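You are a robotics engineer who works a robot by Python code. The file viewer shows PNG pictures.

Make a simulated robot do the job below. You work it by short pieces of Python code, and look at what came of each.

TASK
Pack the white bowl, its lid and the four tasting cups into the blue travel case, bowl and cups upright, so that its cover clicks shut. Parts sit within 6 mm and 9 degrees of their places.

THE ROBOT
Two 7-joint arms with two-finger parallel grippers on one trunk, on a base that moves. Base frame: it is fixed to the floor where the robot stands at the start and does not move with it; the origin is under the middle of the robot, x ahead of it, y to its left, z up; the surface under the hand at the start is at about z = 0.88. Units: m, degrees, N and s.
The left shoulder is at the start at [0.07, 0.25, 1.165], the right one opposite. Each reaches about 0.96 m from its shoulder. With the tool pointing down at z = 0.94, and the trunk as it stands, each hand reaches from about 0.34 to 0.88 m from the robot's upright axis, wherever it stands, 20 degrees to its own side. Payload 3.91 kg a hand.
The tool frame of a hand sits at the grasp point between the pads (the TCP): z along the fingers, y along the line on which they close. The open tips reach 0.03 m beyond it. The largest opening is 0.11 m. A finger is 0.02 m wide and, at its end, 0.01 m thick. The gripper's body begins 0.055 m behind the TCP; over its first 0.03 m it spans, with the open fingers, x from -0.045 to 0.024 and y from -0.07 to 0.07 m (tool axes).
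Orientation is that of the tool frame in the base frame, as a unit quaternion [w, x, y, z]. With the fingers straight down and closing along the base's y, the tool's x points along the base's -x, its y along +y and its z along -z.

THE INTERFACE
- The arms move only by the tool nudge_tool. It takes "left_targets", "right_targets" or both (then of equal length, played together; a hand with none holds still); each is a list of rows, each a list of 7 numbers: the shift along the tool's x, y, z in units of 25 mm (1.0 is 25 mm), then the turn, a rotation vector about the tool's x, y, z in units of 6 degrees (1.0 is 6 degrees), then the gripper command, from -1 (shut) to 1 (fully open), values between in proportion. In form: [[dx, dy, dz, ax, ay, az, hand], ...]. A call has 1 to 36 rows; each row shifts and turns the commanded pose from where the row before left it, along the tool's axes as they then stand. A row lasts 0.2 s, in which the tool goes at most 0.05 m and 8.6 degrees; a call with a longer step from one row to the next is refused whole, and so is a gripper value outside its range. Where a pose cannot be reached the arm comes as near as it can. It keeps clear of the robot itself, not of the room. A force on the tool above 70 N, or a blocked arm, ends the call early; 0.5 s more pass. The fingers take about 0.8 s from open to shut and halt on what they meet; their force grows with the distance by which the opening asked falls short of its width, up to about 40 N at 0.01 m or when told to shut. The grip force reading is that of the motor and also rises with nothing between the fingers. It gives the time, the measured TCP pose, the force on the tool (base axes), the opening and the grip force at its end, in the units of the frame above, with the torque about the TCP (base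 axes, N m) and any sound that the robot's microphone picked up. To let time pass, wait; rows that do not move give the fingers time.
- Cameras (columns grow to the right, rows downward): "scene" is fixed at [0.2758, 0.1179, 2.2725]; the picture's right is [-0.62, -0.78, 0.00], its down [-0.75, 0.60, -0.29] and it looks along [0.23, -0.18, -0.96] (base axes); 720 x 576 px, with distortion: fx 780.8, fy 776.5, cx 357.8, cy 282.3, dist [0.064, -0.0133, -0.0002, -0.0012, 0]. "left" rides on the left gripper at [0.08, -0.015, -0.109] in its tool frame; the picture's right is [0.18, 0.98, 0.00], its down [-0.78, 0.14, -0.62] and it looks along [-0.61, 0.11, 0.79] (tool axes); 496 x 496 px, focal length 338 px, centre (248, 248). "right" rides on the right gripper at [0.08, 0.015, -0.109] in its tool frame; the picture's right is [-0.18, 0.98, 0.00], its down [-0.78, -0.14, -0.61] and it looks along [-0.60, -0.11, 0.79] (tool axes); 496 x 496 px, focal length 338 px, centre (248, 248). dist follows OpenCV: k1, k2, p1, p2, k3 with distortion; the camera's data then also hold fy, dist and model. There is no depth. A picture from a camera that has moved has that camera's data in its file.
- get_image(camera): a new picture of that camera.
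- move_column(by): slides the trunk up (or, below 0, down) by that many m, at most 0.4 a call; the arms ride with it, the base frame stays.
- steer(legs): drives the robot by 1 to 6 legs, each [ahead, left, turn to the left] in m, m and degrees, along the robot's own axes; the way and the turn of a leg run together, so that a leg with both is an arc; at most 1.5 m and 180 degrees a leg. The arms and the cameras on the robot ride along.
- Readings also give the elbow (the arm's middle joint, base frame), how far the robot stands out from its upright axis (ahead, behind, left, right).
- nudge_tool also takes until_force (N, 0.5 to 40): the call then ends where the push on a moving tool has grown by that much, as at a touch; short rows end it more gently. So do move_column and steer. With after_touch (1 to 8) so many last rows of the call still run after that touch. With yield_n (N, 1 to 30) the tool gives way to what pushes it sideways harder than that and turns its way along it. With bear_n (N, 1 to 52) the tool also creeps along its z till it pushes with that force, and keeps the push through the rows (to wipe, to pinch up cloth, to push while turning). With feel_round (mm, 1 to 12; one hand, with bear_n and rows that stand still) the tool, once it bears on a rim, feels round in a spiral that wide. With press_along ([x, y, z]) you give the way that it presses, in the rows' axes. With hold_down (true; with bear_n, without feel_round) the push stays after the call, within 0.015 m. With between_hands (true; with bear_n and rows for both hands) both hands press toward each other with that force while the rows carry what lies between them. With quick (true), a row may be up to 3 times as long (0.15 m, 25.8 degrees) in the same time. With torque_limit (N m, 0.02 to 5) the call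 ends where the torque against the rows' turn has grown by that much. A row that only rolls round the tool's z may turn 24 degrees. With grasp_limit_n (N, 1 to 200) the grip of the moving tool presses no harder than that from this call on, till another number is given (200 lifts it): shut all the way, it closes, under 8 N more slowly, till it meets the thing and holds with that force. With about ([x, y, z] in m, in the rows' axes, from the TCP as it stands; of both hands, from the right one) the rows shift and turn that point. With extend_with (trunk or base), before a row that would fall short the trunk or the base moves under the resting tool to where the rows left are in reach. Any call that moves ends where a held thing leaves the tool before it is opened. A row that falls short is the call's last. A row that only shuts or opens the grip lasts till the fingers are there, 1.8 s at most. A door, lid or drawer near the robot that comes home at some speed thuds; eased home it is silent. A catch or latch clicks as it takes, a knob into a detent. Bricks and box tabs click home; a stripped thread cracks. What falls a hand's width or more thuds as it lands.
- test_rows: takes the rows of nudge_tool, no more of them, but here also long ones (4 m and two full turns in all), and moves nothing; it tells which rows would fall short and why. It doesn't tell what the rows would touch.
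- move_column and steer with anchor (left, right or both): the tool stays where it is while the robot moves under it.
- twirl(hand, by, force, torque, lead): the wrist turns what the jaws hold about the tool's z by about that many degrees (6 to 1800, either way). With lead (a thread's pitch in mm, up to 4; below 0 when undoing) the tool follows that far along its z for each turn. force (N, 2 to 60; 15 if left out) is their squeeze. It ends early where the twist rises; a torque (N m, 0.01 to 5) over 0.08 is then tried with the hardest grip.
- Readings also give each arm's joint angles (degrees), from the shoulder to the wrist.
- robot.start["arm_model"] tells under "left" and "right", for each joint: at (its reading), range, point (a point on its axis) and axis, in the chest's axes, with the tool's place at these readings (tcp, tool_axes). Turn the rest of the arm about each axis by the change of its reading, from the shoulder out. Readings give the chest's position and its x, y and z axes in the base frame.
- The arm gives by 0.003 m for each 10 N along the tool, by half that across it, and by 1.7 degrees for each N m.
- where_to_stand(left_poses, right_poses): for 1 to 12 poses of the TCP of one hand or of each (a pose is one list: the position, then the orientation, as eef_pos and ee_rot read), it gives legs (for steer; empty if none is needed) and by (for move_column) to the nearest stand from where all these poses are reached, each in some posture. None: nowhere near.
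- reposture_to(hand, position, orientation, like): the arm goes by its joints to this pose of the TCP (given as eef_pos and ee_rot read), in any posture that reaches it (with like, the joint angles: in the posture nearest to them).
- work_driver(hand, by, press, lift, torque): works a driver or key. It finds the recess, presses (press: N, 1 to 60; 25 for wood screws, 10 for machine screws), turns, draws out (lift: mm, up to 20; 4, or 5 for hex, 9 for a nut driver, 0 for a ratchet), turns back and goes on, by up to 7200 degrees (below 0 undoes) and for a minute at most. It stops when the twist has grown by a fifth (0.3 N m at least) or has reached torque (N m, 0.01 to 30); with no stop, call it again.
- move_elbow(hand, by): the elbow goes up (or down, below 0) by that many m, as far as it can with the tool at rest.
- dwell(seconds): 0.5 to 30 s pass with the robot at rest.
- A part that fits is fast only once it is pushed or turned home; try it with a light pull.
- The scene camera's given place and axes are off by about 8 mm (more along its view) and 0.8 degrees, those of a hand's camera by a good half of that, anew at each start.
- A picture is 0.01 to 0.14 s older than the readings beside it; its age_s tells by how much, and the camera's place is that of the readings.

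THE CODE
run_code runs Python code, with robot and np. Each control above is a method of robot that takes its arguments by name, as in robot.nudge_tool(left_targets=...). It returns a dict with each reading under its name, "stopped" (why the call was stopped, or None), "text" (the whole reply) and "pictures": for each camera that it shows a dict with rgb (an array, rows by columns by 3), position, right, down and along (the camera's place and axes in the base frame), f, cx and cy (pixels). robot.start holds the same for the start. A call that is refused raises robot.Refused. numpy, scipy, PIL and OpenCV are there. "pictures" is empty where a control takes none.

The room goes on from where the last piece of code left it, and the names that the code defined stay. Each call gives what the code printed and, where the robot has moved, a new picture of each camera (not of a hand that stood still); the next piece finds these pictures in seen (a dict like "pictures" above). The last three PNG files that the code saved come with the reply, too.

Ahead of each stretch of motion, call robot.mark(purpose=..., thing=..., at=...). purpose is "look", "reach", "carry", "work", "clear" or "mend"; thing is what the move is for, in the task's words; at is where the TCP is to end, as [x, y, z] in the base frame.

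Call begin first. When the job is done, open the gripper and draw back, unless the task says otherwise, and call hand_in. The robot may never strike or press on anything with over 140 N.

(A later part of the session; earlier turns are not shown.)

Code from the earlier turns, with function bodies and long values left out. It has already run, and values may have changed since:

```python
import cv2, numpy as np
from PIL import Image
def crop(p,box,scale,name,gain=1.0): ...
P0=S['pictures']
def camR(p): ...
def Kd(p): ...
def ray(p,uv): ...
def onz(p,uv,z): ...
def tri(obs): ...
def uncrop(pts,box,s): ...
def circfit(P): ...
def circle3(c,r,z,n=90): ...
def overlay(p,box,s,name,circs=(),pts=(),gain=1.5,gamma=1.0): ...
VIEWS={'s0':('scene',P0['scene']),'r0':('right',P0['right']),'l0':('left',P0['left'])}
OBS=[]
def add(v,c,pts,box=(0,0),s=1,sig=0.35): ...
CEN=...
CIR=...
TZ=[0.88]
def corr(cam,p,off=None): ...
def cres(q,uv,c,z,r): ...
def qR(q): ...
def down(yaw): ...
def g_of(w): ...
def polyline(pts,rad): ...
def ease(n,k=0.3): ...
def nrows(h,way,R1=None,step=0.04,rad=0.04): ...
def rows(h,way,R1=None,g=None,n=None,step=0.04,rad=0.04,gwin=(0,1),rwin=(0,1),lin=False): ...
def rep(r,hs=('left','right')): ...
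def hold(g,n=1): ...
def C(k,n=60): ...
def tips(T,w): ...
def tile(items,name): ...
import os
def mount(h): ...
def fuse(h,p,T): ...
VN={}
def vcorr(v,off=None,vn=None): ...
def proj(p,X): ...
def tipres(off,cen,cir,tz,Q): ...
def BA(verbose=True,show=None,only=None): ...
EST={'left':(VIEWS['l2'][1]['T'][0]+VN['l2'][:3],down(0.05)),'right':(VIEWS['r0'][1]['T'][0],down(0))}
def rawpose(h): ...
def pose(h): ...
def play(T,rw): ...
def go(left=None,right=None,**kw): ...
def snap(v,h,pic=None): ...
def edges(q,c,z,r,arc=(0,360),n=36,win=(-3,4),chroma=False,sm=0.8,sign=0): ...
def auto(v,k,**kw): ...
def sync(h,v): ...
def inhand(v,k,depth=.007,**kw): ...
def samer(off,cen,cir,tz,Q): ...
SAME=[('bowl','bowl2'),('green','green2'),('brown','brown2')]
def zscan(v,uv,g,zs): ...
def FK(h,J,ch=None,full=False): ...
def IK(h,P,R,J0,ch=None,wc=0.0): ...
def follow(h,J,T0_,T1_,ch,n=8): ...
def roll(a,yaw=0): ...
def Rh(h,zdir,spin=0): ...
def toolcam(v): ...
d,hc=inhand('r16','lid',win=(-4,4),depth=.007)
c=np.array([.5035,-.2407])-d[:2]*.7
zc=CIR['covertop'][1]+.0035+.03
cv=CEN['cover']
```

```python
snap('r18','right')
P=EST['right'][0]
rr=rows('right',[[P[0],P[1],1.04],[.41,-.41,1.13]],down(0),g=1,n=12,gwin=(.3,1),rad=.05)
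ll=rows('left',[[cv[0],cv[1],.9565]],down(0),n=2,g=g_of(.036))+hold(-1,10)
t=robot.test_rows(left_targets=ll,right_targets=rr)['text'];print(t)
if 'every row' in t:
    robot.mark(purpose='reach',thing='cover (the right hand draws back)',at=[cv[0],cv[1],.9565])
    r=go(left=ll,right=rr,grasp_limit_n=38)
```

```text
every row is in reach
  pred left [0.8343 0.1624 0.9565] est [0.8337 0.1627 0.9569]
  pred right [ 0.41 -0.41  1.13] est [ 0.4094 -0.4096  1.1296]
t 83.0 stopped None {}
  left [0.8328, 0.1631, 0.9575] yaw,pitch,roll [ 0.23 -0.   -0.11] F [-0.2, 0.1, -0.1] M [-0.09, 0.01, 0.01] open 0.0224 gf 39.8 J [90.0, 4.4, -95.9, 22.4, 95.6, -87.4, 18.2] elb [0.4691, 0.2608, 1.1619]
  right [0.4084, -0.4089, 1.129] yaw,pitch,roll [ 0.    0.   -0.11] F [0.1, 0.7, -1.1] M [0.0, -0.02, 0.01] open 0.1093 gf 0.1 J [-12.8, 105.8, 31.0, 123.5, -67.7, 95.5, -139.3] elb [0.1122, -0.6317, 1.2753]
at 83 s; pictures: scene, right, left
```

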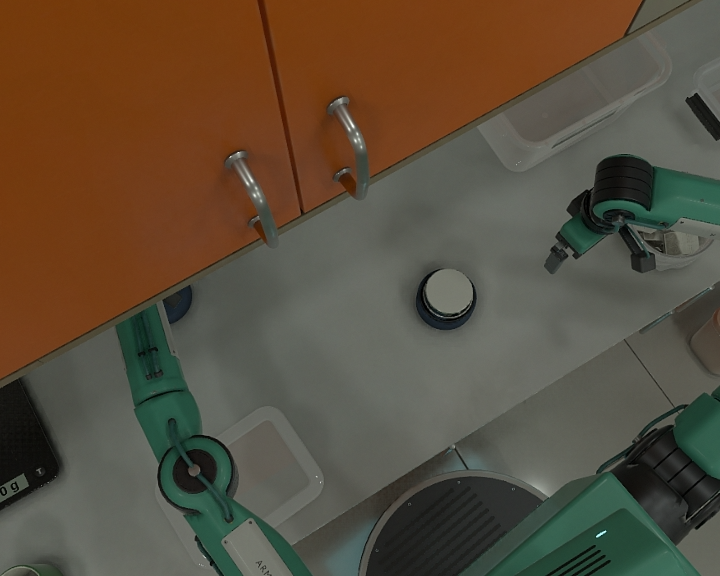

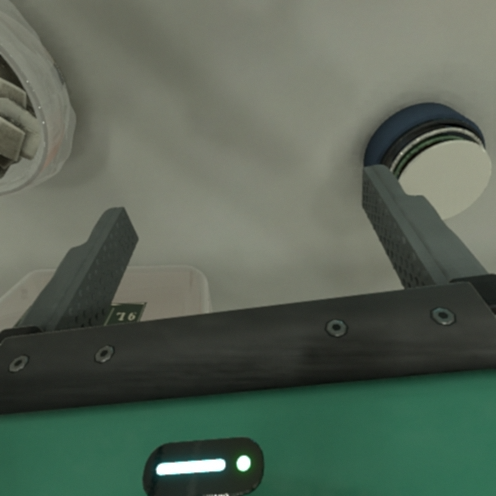

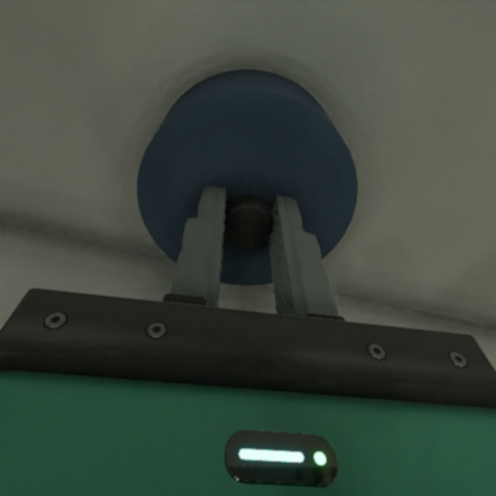

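```python
ql=snap('l18','left');qr=snap('r19','right');qs=snap('s5','scene')
CEN['l2']=np.array([.504,-.241]);CIR['lid2']=['l2',.953,.041];SAME.append(('lid','lid2'))
e1=auto('r18','lid2',win=(-4,4),n=36,sig=.7)
e2=auto('r19','lid2',win=(-3,3),arc=(20,260),n=20,sig=.6)
e3=auto('s5','lid2',win=(-2,2),sign=-1,n=24,sig=.6)
auto('r19','casebase',win=(-3,3),sign=1,arc=(165,270),n=10);auto('r18','casebase',win=(-3,3),sign=1,arc=(145,215),n=8);auto('r18','shoulder',win=(-3,3),sign=1,arc=(100,125),n=4);auto('r18','shoulder',win=(-3,3),sign=1,arc=(235,260),n=4)
auto('l18','covertop',win=(-4,4),sign=1,arc=(75,125),n=8);auto('l18','covertop',win=(-4,4),sign=1,arc=(235,285),n=8);auto('l18','coverbase',win=(-4,4),sign=1,arc=(145,215),n=10)
BA(show=['r18','r19','s5','l18'],only=['lid2','shoulder','lip','covertop','bowl2'])
overlay(vcorr('r19'),(355,95,496,230),7,'a.png',[C('lid2'),C('casebase'),C('shoulder')],e2,gain=1.6,gamma=.8)
overlay(vcorr('s5'),(405,255,490,340),11,'b.png',[C('lid2'),C('casebase')],gain=1.6,gamma=.8)
sync('left','l18')
hand_off=CEN['cover']-(VIEWS['l18'][1]['T'][0]+VN['l18'][:3])[:2]; zpick=(VIEWS['l18'][1]['T'][0]+VN['l18'][:3])[2]; print(hand_off,zpick)
c=CEN['case']-hand_off; P=EST['left'][0]
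if np.linalg.norm(CEN['l2']-CEN['case'])<.004:
    robot.mark(purpose='carry',thing='cover',at=[c[0],c[1],.9935])
    r=go(left=rows('left',[[P[0]-.005,P[1]-.003,1.02],[.62,-.10,1.06],[c[0],c[1],1.06],[c[0],c[1],1.042]],down(0),step=.038))
```

```text
r18 lid2 32
r19 lid2 20
s5 lid2 24
r19 casebase 10
r18 casebase 8
r18 shoulder 4
r18 shoulder 4
l18 covertop 8
l18 covertop 8
l18 coverbase 10
   r18 lid2 32 rms 1.56;   r19 lid2 20 rms 0.75;   s5 lid2 24 rms 0.33;   r19 casebase 10 rms 0.10;   r18 casebase 8 rms 0.18;   r18 shoulder 4 rms 0.48;   r18 shoulder 4 rms 0.21;   l18 covertop 8 rms 0.14;   l18 covertop 8 rms 0.17;   l18 coverbase 10 rms 0.18;
scene [-11.6  -0.6   3. ] [ 0.61 -0.41 -0.42] sd [4.1 3.7 1.3] [0.15 0.16 0.04]
left [-0.8 -2.  -3.3] [0.13 0.38 0.76] sd [0.3 0.5 1.1] [0.07 0.08 0.06]
right [ 2.6 -1.4  1.4] [-0.05 -0.03 -0.05] sd [0.2 0.5 1.1] [0.07 0.07 0.06]
r18 TCP [ 0.5038 -0.2414  0.9781] [-0.4 -0.4 -0.9] [-0.02  0.03 -0.  ]
l18 TCP [0.8334 0.1626 0.9571] [ 0.7 -0.1  0.1] [-0.01 -0.02  0.  ]
r19 TCP [ 0.409  -0.4083  1.1291] [0.4 0.2 0.1] [ 0.01  0.   -0.02]
table 0.8814 +- 0.0012 tip [0.0096 0.0299]
lip         c [ 0.5046 -0.2408] +-[0.6 0.2] z 0.9214 +-1.2 h 40.0 D 100.4 +-0.2
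covertop    c [0.834  0.1624] +-[0.8 0.3] z 0.9235 +-1.2 h 42.2 D 106.3 +-0.4
shoulder    c [ 0.5046 -0.2408] +-[0.6 0.2] z 0.9181 +-1.1 h 36.8 D 106.6 +-0.2
bowl2       c [ 0.5038 -0.2406] +-[0.6 0.2] z 0.9338 +-1.1 h 52.5 D 89.6 +-0.1
lid2        c [ 0.504  -0.2413] +-[0.7 0.2] z 0.9529 +-1.2 h 71.6 D 82.2 +-0.2
[ 0.00058486 -0.00016733] 0.9570815822286315
  pred left [ 0.504  -0.2407  1.042 ] est [ 0.5043 -0.2408  1.0422]
t 88.4 stopped None {}
  left [0.5048, -0.241, 1.0425] yaw,pitch,roll [ 0.23  0.   -0.  ] F [-0.4, -0.1, -0.5] M [0.01, 0.01, 0.0] open 0.0224 gf 39.8 J [100.2, -14.7, -91.0, 70.1, 100.3, -89.7, 84.8] elb [0.4469, 0.129, 1.2293]
at 88 s; pictures: scene, left, a.png, b.png
```

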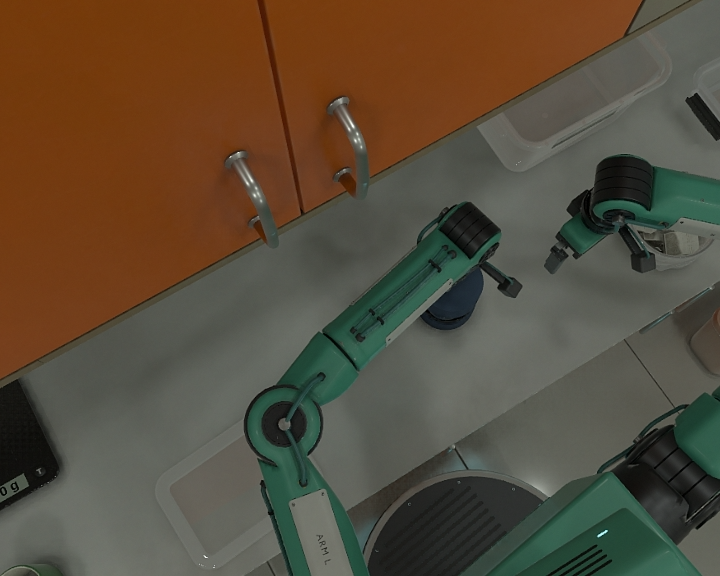

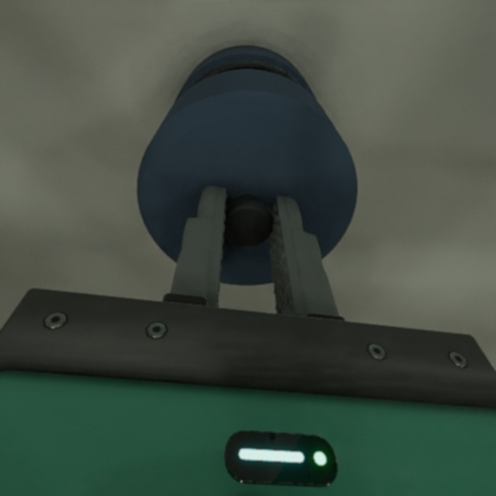

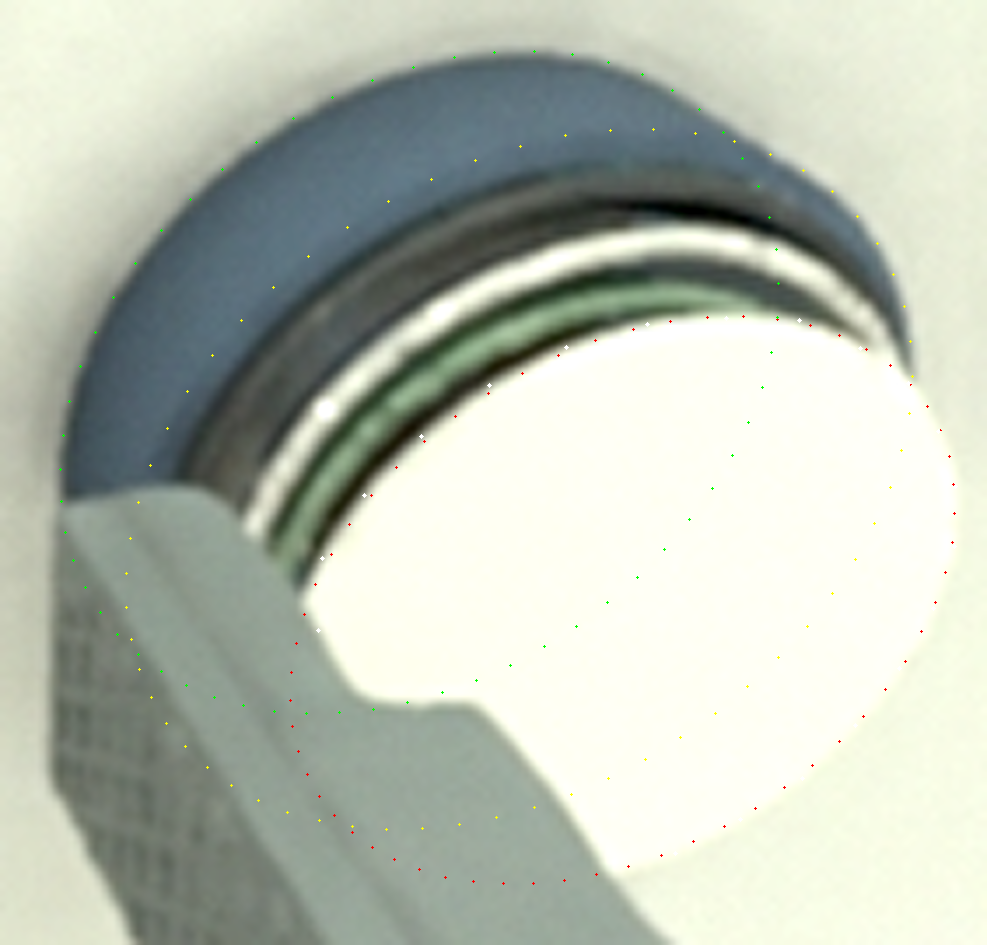

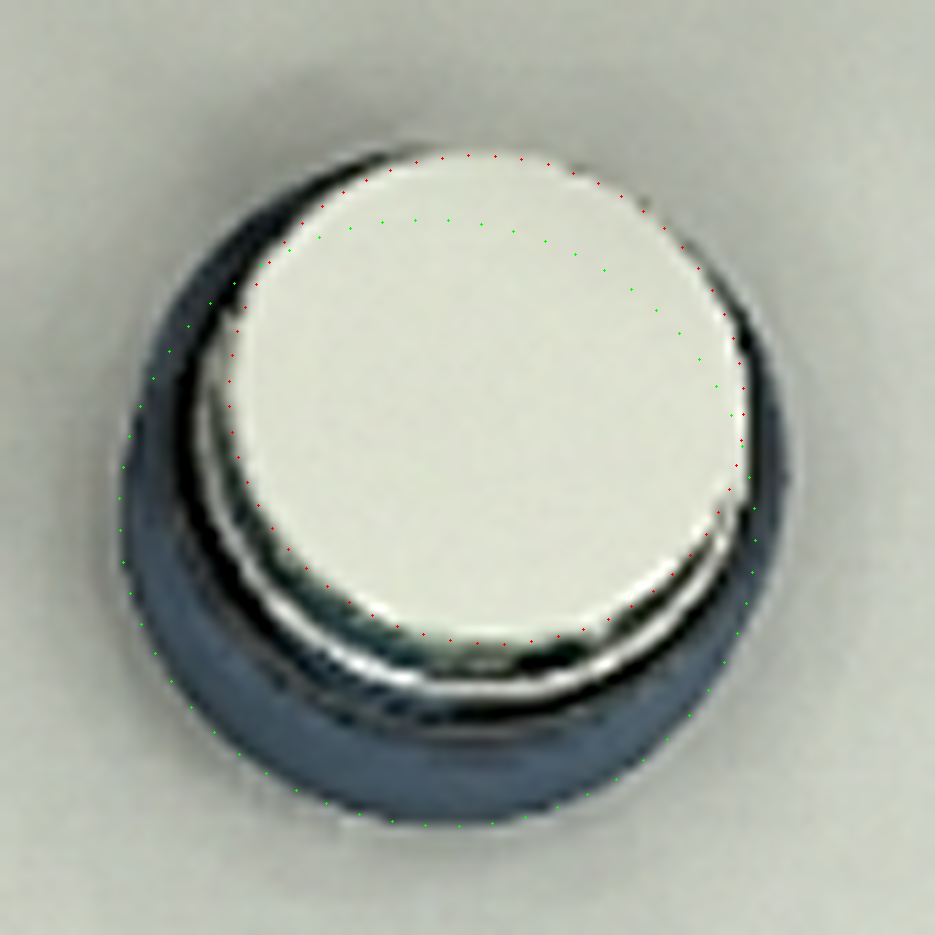

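```python
ql=snap('l19','left');qs=snap('s6','scene');qr=snap('r20','right',robot.get_image(camera='right')['pictures']['right'])
Pl=VIEWS['l19'][1]['T'][0]; dz=Pl[2]-zpick
CEN['cv2']=Pl[:2]+hand_off
CIR['cb2']=['cv2',CIR['coverbase'][1]+dz,CIR['coverbase'][2]];CIR['ct2']=['cv2',CIR['covertop'][1]+dz,CIR['covertop'][2]]
SAME+= [('coverbase','cb2'),('covertop','ct2')]
e=[auto('l19','ct2',win=(-3,3),sign=1,arc=(75,125),n=8),auto('l19','ct2',win=(-3,3),sign=1,arc=(235,285),n=8),auto('l19','ct2',win=(-3,3),sign=1,arc=(-15,15),n=5),
auto('l19','casebase',win=(-3,3),sign=1,arc=(140,220),n=10)]
overlay(vcorr('l19'),(130,35,370,295),4,'a.png',[C('cb2'),C('ct2'),C('casebase'),C('lip'),C('shoulder')],np.concatenate(e),gain=2.2,gamma=.7)
overlay(vcorr('r20'),(355,95,496,290),5.5,'b.png',[C('cb2'),C('ct2'),C('casebase')],gain=1.8,gamma=.7)
BA(show=['l19'],only=['cb2','ct2','shoulder','casebase'])
```

```text
l19 ct2 8
l19 ct2 8
l19 ct2 4
l19 casebase 10
   l19 ct2 8 rms 0.10;   l19 ct2 8 rms 0.42;   l19 ct2 4 rms 0.22;   l19 casebase 10 rms 0.08;
scene [-11.6  -0.6   3. ] [ 0.61 -0.41 -0.42] sd [4.1 3.7 1.3] [0.15 0.16 0.04]
left [-0.7 -2.  -3.2] [0.14 0.37 0.76] sd [0.3 0.5 1.1] [0.07 0.07 0.06]
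right [ 2.6 -1.4  1.4] [-0.04 -0.03 -0.06] sd [0.2 0.5 1.1] [0.07 0.07 0.06]
l19 TCP [ 0.5042 -0.2408  1.0421] [0.3 0.2 0. ] [-0. -0.  0.]
table 0.8813 +- 0.0012 tip [0.0096 0.0299]
casebase    c [ 0.5046 -0.2408] +-[0.6 0.2] z 0.8814 +-1.1 h 0.2 D 106.6 +-0.2
shoulder    c [ 0.5046 -0.2408] +-[0.6 0.2] z 0.9180 +-1.1 h 36.8 D 106.6 +-0.2
cb2         c [ 0.5048 -0.2408] +-[0.7 0.3] z 0.9663 +-1000.0 h 85.0 D 106.4 +-0.5
ct2         c [ 0.5048 -0.2408] +-[0.7 0.3] z 1.0085 +-1.3 h 127.2 D 106.3 +-0.4
at 88 s; pictures: a.png, b.png
```

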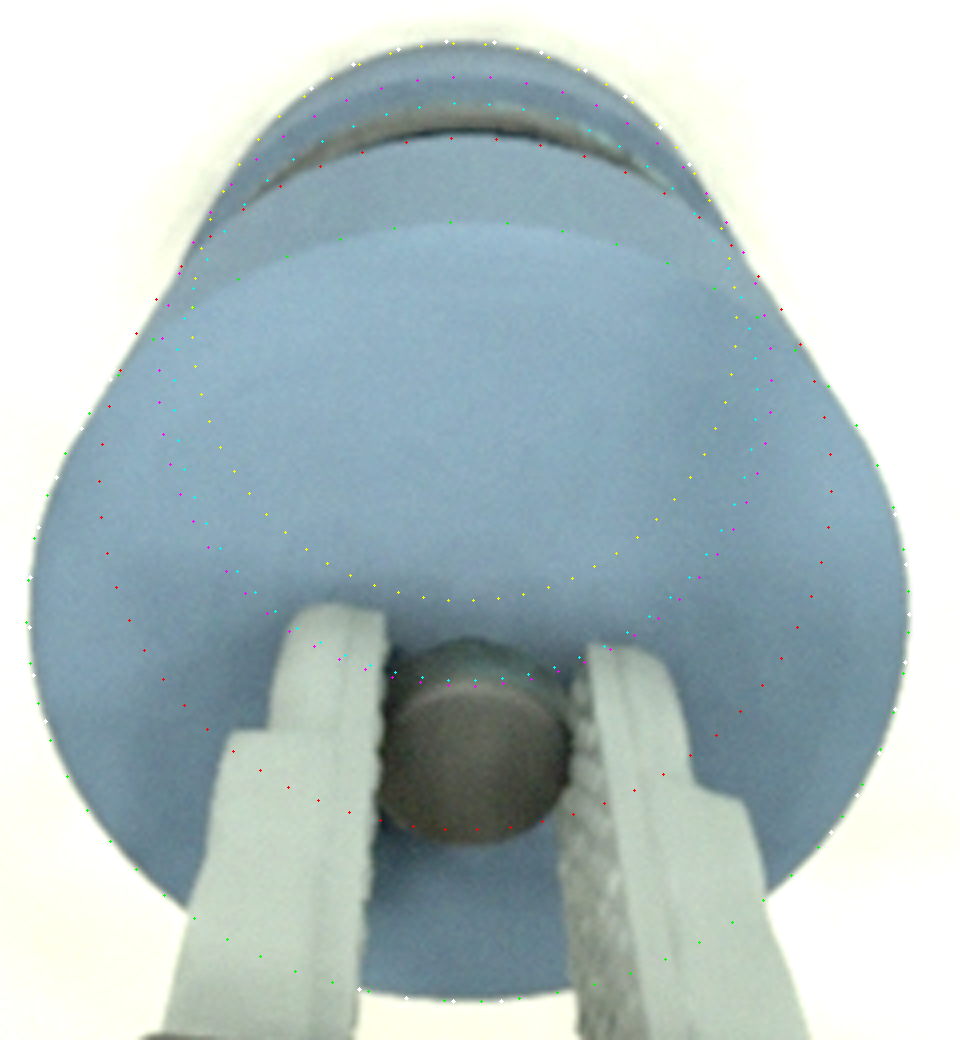

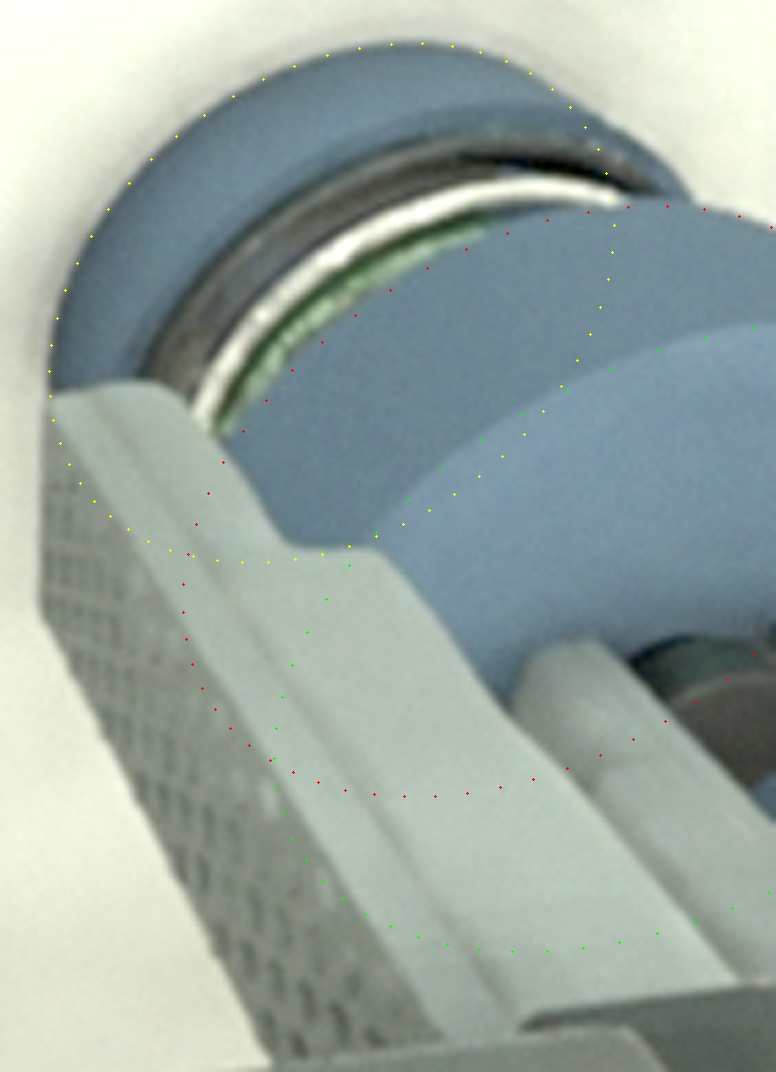

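```python
sync('left','l19')
c=CEN['case']-hand_off
r=go(left=rows('left',[[c[0],c[1],1.025],[c[0],c[1],1.004]],down(0),n=5))
robot.mark(purpose='work',thing='cover (press it shut)',at=[c[0],c[1],.9935])
r=go(left=rows('left',[[c[0],c[1],.984]],down(0),n=12,lin=True),until_force=26)
print(r['text'])
```

```text
pred left [ 0.504  -0.2407  1.004 ] est [ 0.5036 -0.241   1.0044]
t 89.9 stopped None {}
  left [0.503, -0.2416, 1.005] yaw,pitch,roll [ 0.23  0.   -0.  ] F [0.9, -0.6, -0.9] M [-0.01, -0.01, 0.01] open 0.0224 gf 39.9 J [97.5, -14.9, -93.9, 70.7, 98.7, -86.6, 85.3] elb [0.4501, 0.1296, 1.2144]
  pred left [ 0.504  -0.2407  0.984 ] est [ 0.5043 -0.2418  0.9974]
t 92.8 stopped stopped in row 12 (left hand): the force on the tool changed by as much as was asked; the commanded pose now lies on the row's line, as far along as the tool got {'heard': 'snap'}
  left [0.5043, -0.2418, 0.9974] yaw,pitch,roll [ 0.23 -0.   -0.23] F [2.6, -1.7, 0.2] M [-0.09, -0.02, 0.02] open 0.0224 gf 40.3 J [96.7, -14.7, -94.0, 70.9, 97.8, -86.3, 85.4] elb [0.4478, 0.1283, 1.2088]
  TEXT ['heard: snap', "stopped in row 12 (left hand): the force on the tool changed by as much as was asked; the commanded pose now lies on the row's line, as far along as the tool got"]
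clock: 92.8
left_eef_pos: [0.5043, -0.2418, 0.9974]
left_ee_rot: [0.0, -0.002, 1.0, -0.002]
left_contact_force: [2.6, -1.7, 0.2]
left_moment: [-0.09, -0.02, 0.02]
left_opening: 0.0224
left_gripper_force: 40.3
left_joint angles: [96.7, -14.7, -94.0, 70.9, 97.8, -86.3, 85.4]
left_elbow: [0.4478, 0.1283, 1.2088]
right_eef_pos: [0.4083, -0.4093, 1.1287]
right_ee_rot: [0.0, 0.0, 1.0, -0.001]
right_contact_force: [-0.1, -0.3, 0.6]
right_moment: [0.0, 0.01, 0.02]
right_opening: 0.1093
right_gripper_force: 0.1
right_joint angles: [-13.0, 106.1, 31.1, 123.5, -67.5, 95.4, -139.2]
right_elbow: [0.1139, -0.6336, 1.2784]
left joints allow a turn about the tool's z of: [250.0, -90.0]
trunk travel left (down, up): [-0.6, 0.34]
robot x, y, heading: [0.0021, -0.0004, -0.2]
stands out: [0.549, 0.29, 0.32, 0.717]
chest position: [0.0035, -0.0033, 1.1643]
chest axes: [[1.0, -0.0001, -0.0034], [0.0001, 1.0, 0.0026], [0.0034, -0.0026, 1.0]]
heard: snap
stopped in row 12 (left hand): the force on the tool changed by as much as was asked; the commanded pose now lies on the row's line, as far along as the tool got
at 93 s; pictures: scene, left
```

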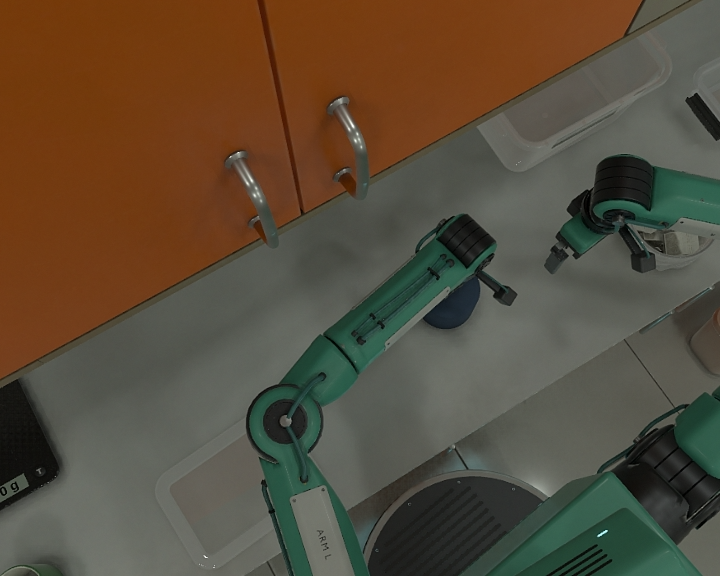

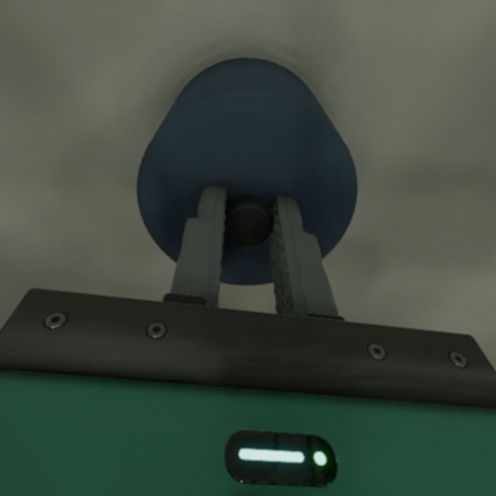

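```python
ql=snap('l20','left');qs=snap('s7','scene');qr=snap('r21','right',robot.get_image(camera='right')['pictures']['right'])
print(VIEWS['l20'][1]['T'][0])
cc=CEN['case']
overlay(vcorr('r21'),(355,95,496,250),7,'a.png',gain=2.4,gamma=.8)
overlay(vcorr('r21'),(355,95,496,250),7,'b.png',[C('casebase'),C('shoulder'),circle3(cc,.0532,TZ[0]+.079,60),circle3(cc,.0532,TZ[0]+.0823,60)],gain=2.4,gamma=.8)
overlay(vcorr('l20'),(130,45,370,295),4,'c.png',[C('casebase'),C('shoulder'),circle3(cc,.0532,TZ[0]+.079,60),circle3(cc,.0532,TZ[0]+.0823,60)],gain=2.6,gamma=.8)
```

```text
[ 0.50410714 -0.24207074  0.99705882]
at 93 s; pictures: a.png, b.png, c.png
```

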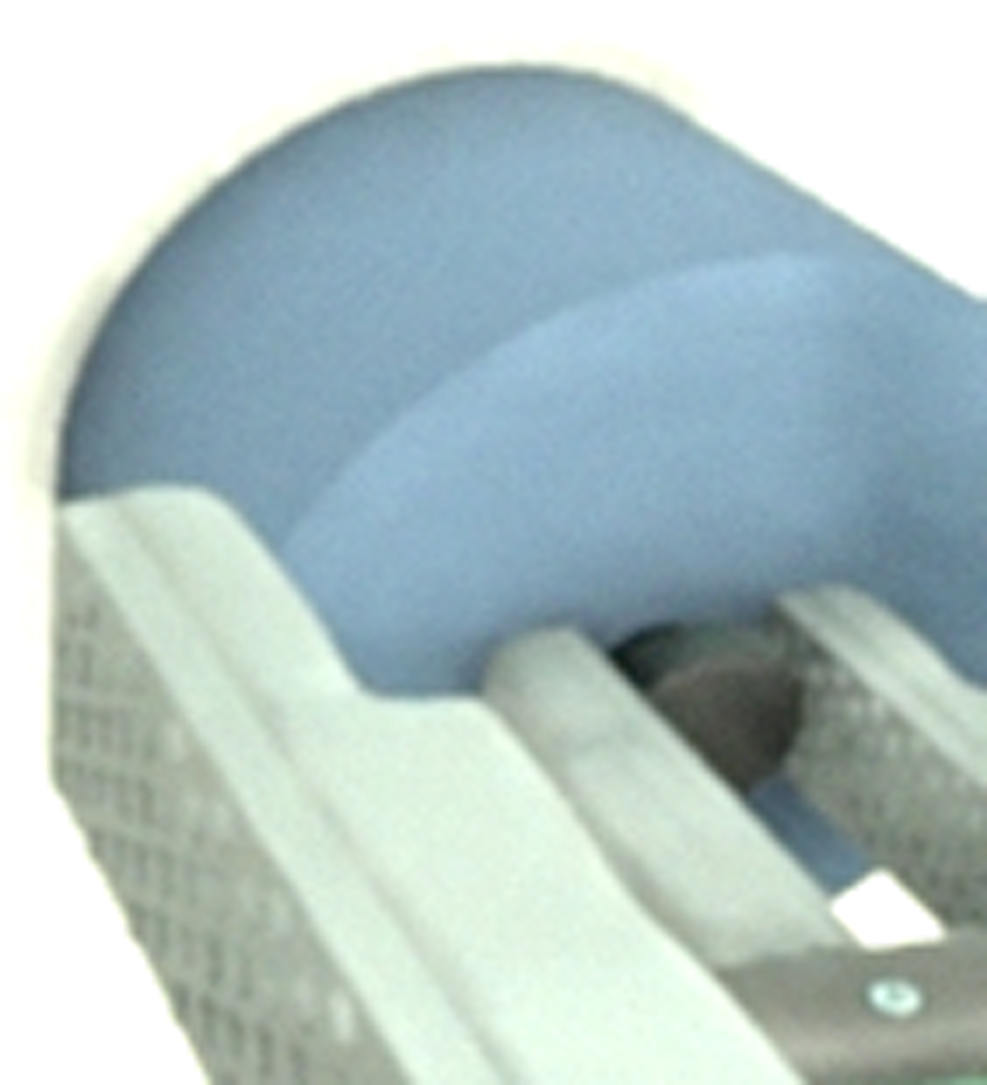

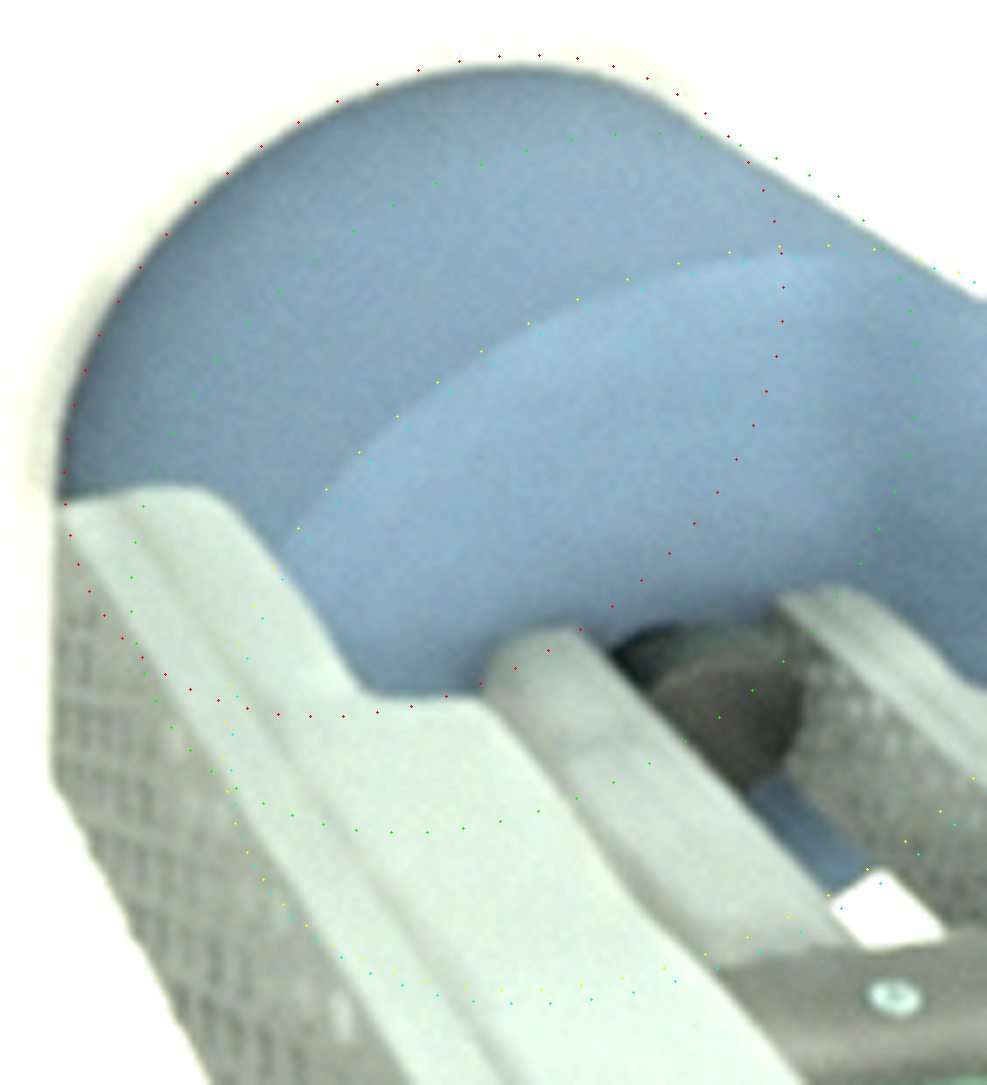

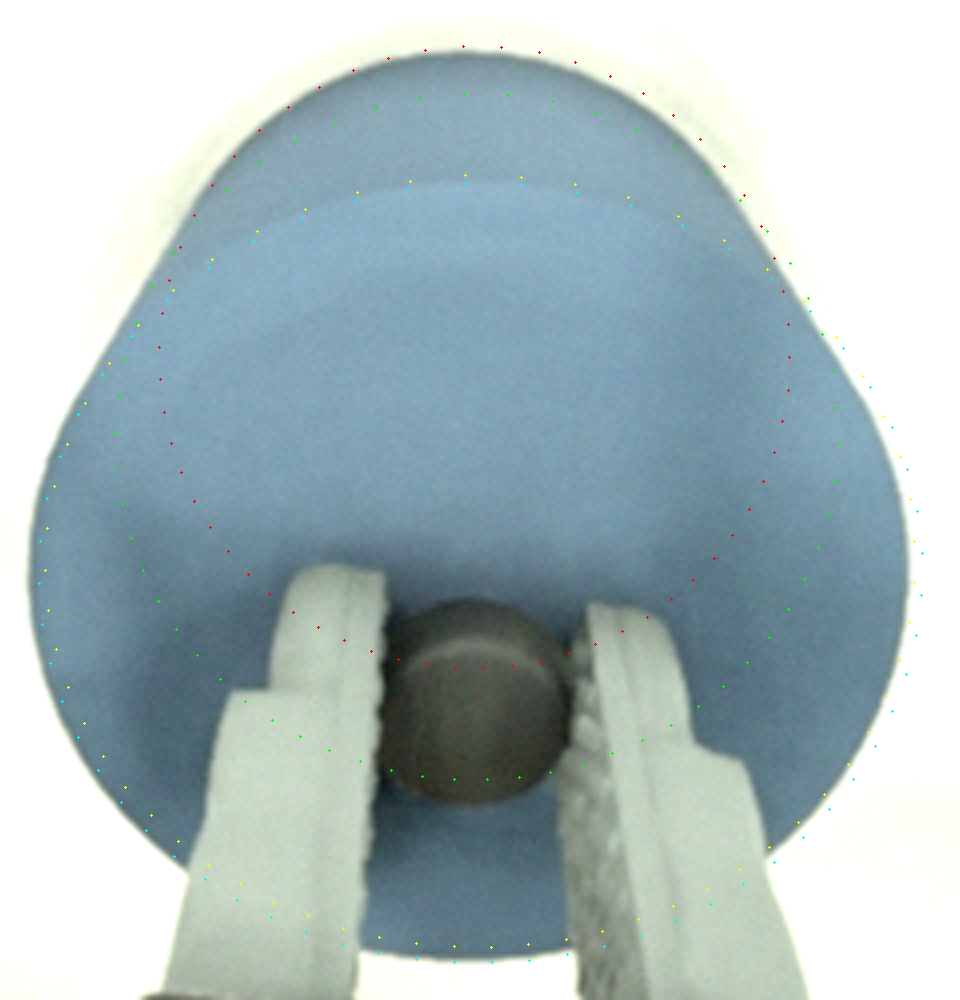

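```python
robot.mark(purpose='work',thing='cover (light pull to check the catch)',at=list(EST['left'][0]+[0,0,.004]))
r=go(left=[[0,0,-.08,0,0,0,-1]]*2+hold(-1,4))
print([ (k,r[k]) for k in r if 'mean' in k])
qr=snap('r22','right',robot.get_image(camera='right')['pictures']['right'])
overlay(qr,(355,95,496,250),7,'a.png',[C('casebase')],gain=2.2,gamma=.8)
ql=snap('l21','left',robot.get_image(camera='left')['pictures']['left'])
tile([(VIEWS['l20'][1],(160,40,340,150),4,2.6),(VIEWS['l21'][1],(160,40,340,150),4,2.6)],'b.png'); os.remove('tmp.png')
```

```text
pred left [ 0.5043 -0.2418  1.0014] est [ 0.5041 -0.2411  0.9998]
t 94.0 stopped None {}
  left [0.5039, -0.2401, 0.9974] yaw,pitch,roll [-0.46  0.11  0.  ] F [0.6, 0.3, -7.2] M [0.0, 0.01, 0.02] open 0.0224 gf 39.3 J [96.7, -14.7, -93.9, 70.8, 98.0, -86.7, 84.8] elb [0.4478, 0.1283, 1.2088]
[('left_mean force', [0.34, 0.24, -6.5]), ('right_mean force', [0.27, -0.07, 0.13])]
at 94 s; pictures: scene, a.png, b.png
```

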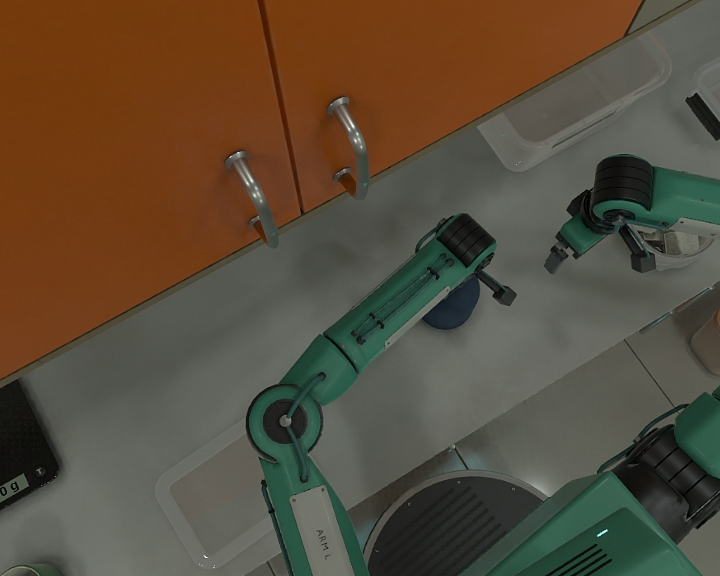

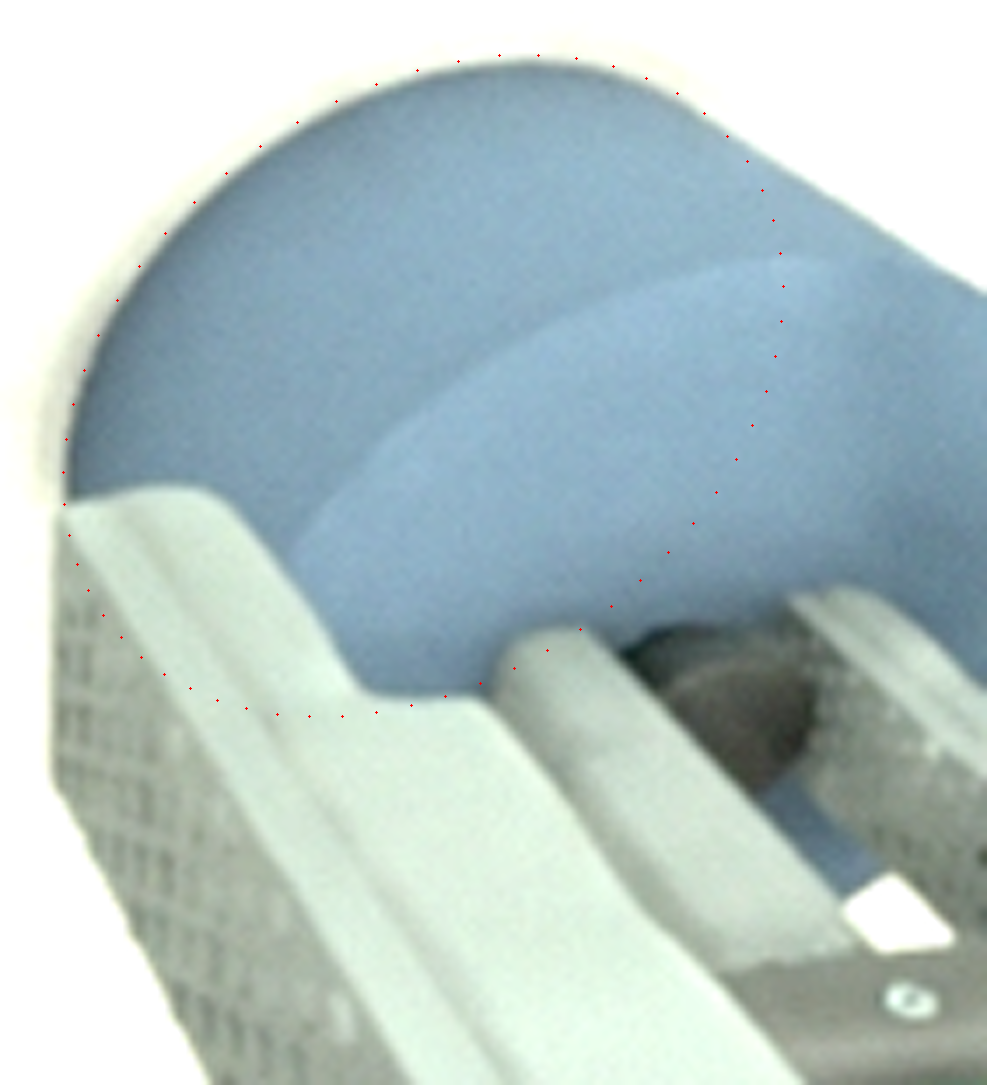

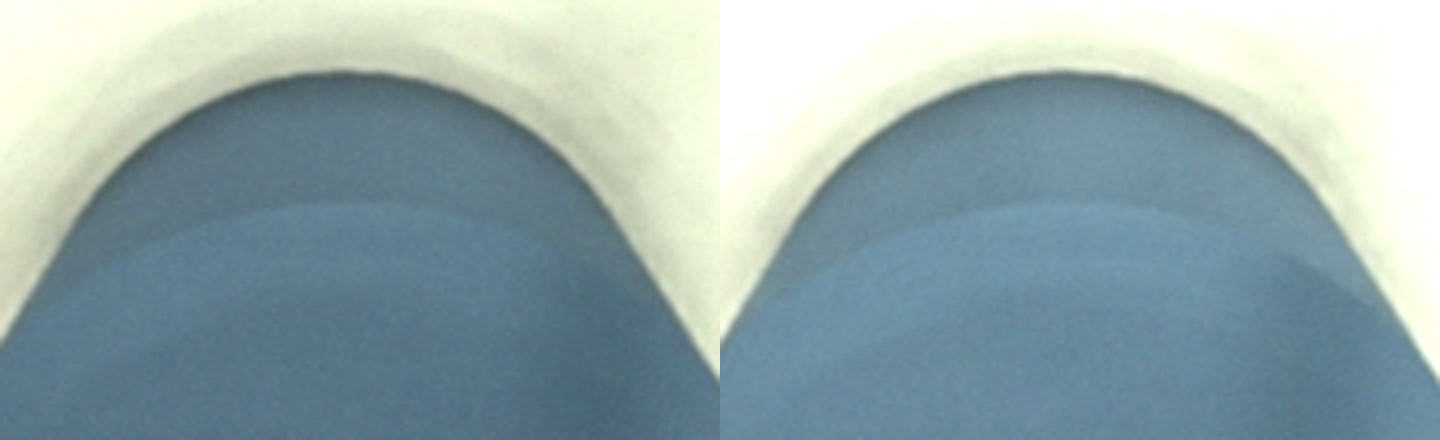

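```python
P=EST['left'][0]
robot.mark(purpose='clear',thing='cover',at=[.50,-.06,1.10])
r=go(left=[[0,0,.08,0,0,0,-1]]*2+hold(-1,1)+hold(g_of(.05)))
P=EST['left'][0]
r=go(left=rows('left',[[P[0],P[1],1.06],[.50,-.06,1.10]],down(0),g=1,n=10,gwin=(.15,1),rad=.04))
qs=snap('s8','scene',robot.get_image(camera='scene')['pictures']['scene']);qr=snap('r23','right',robot.get_image(camera='right')['pictures']['right'])
overlay(qr,(355,95,496,250),6,'a.png',[C('casebase')],gain=2.0,gamma=.8)
overlay(qs,(405,250,495,340),9,'b.png',[C('casebase')],gain=2.0,gamma=.8)
Image.fromarray(np.hstack([P0['scene']['rgb'],qs['rgb']])).save('c.png')
```

```text
pred left [ 0.5041 -0.2411  0.9958] est [ 0.5045 -0.241   0.9968]
t 95.1 stopped None {}
  left [0.5051, -0.2407, 0.9982] yaw,pitch,roll [-0.46  0.12 -0.11] F [0.0, -0.8, 2.2] M [0.06, -0.03, -0.01] open 0.05 gf 0.1 J [96.5, -14.8, -93.9, 70.7, 97.8, -86.6, 84.7] elb [0.4489, 0.1271, 1.2077]
  pred left [ 0.5  -0.06  1.1 ] est [ 0.4992 -0.0601  1.1001]
t 97.5 stopped None {}
  left [0.4981, -0.0602, 1.1002] yaw,pitch,roll [ 0.12 -0.34  0.23] F [-0.5, -0.9, -0.4] M [-0.06, 0.01, 0.01] open 0.1085 gf 0.2 J [103.6, 11.3, -86.8, 97.4, 103.6, -94.1, 86.9] elb [0.4562, 0.3089, 1.2583]
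at 97 s; pictures: scene, left, a.png, b.png, c.png
```

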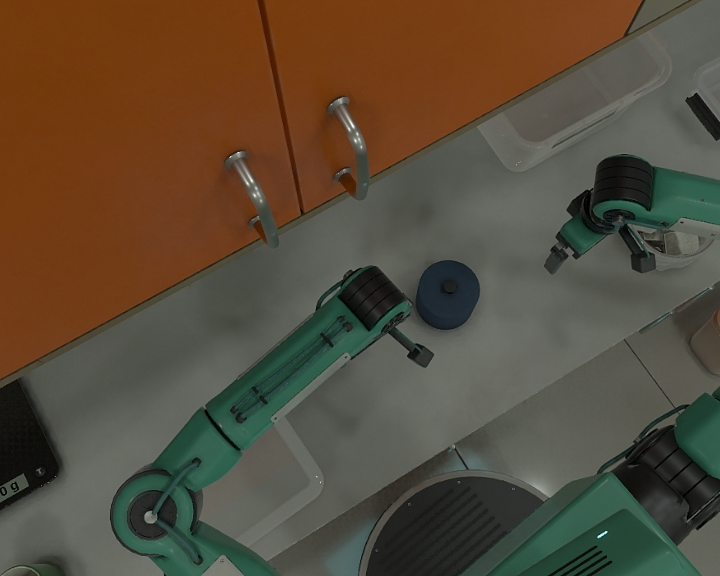

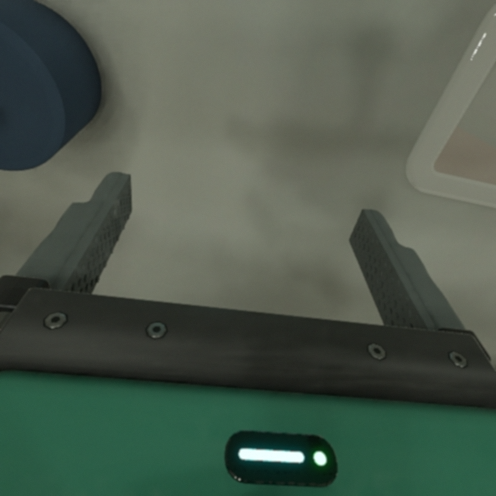

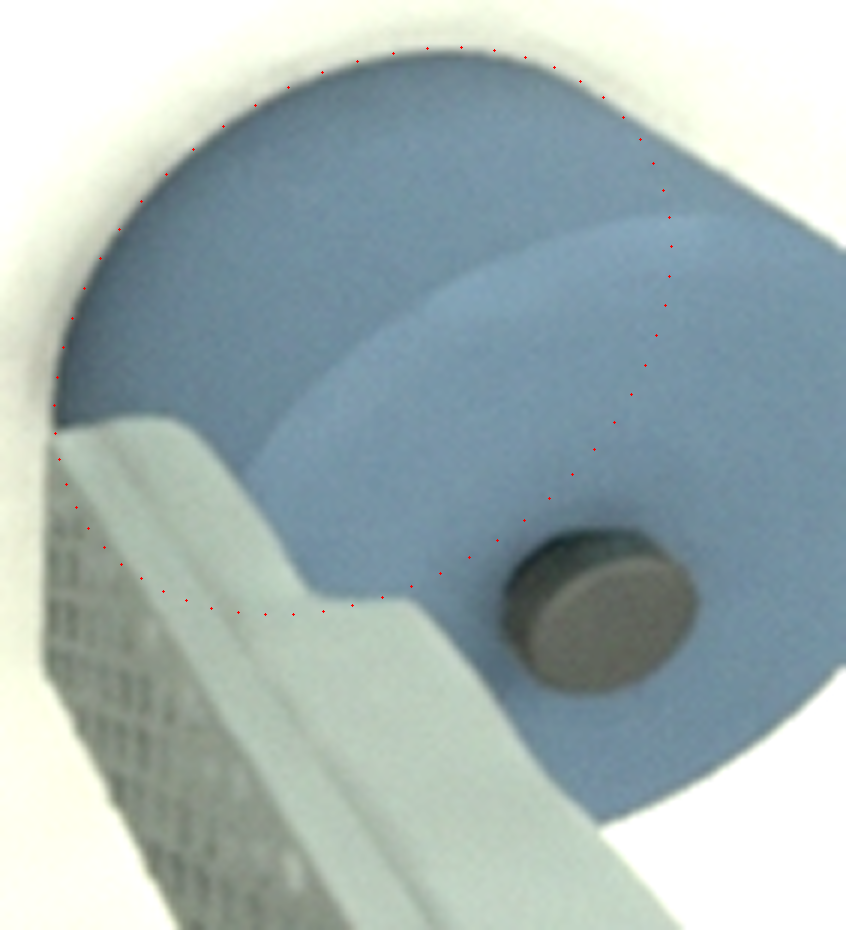

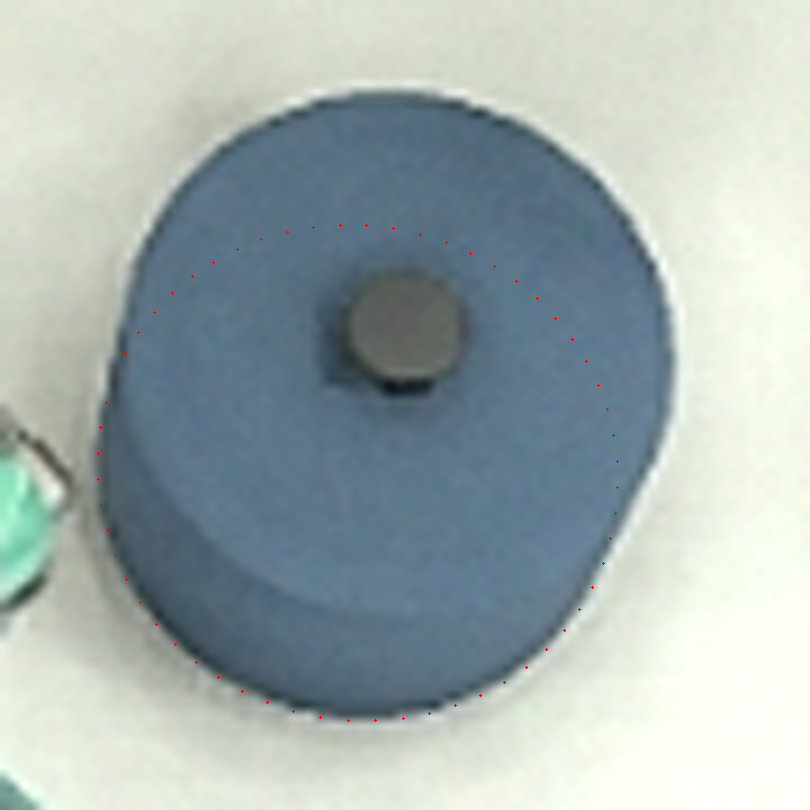

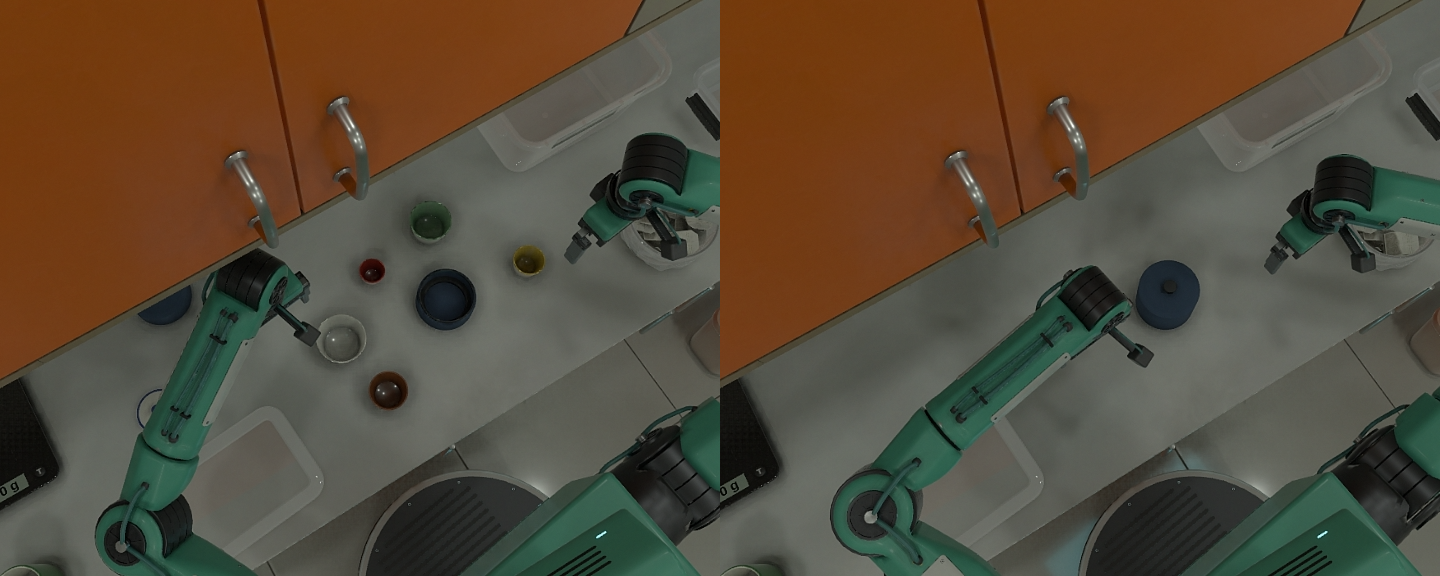

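Request:
hand_in()

```text
Handed in.
```

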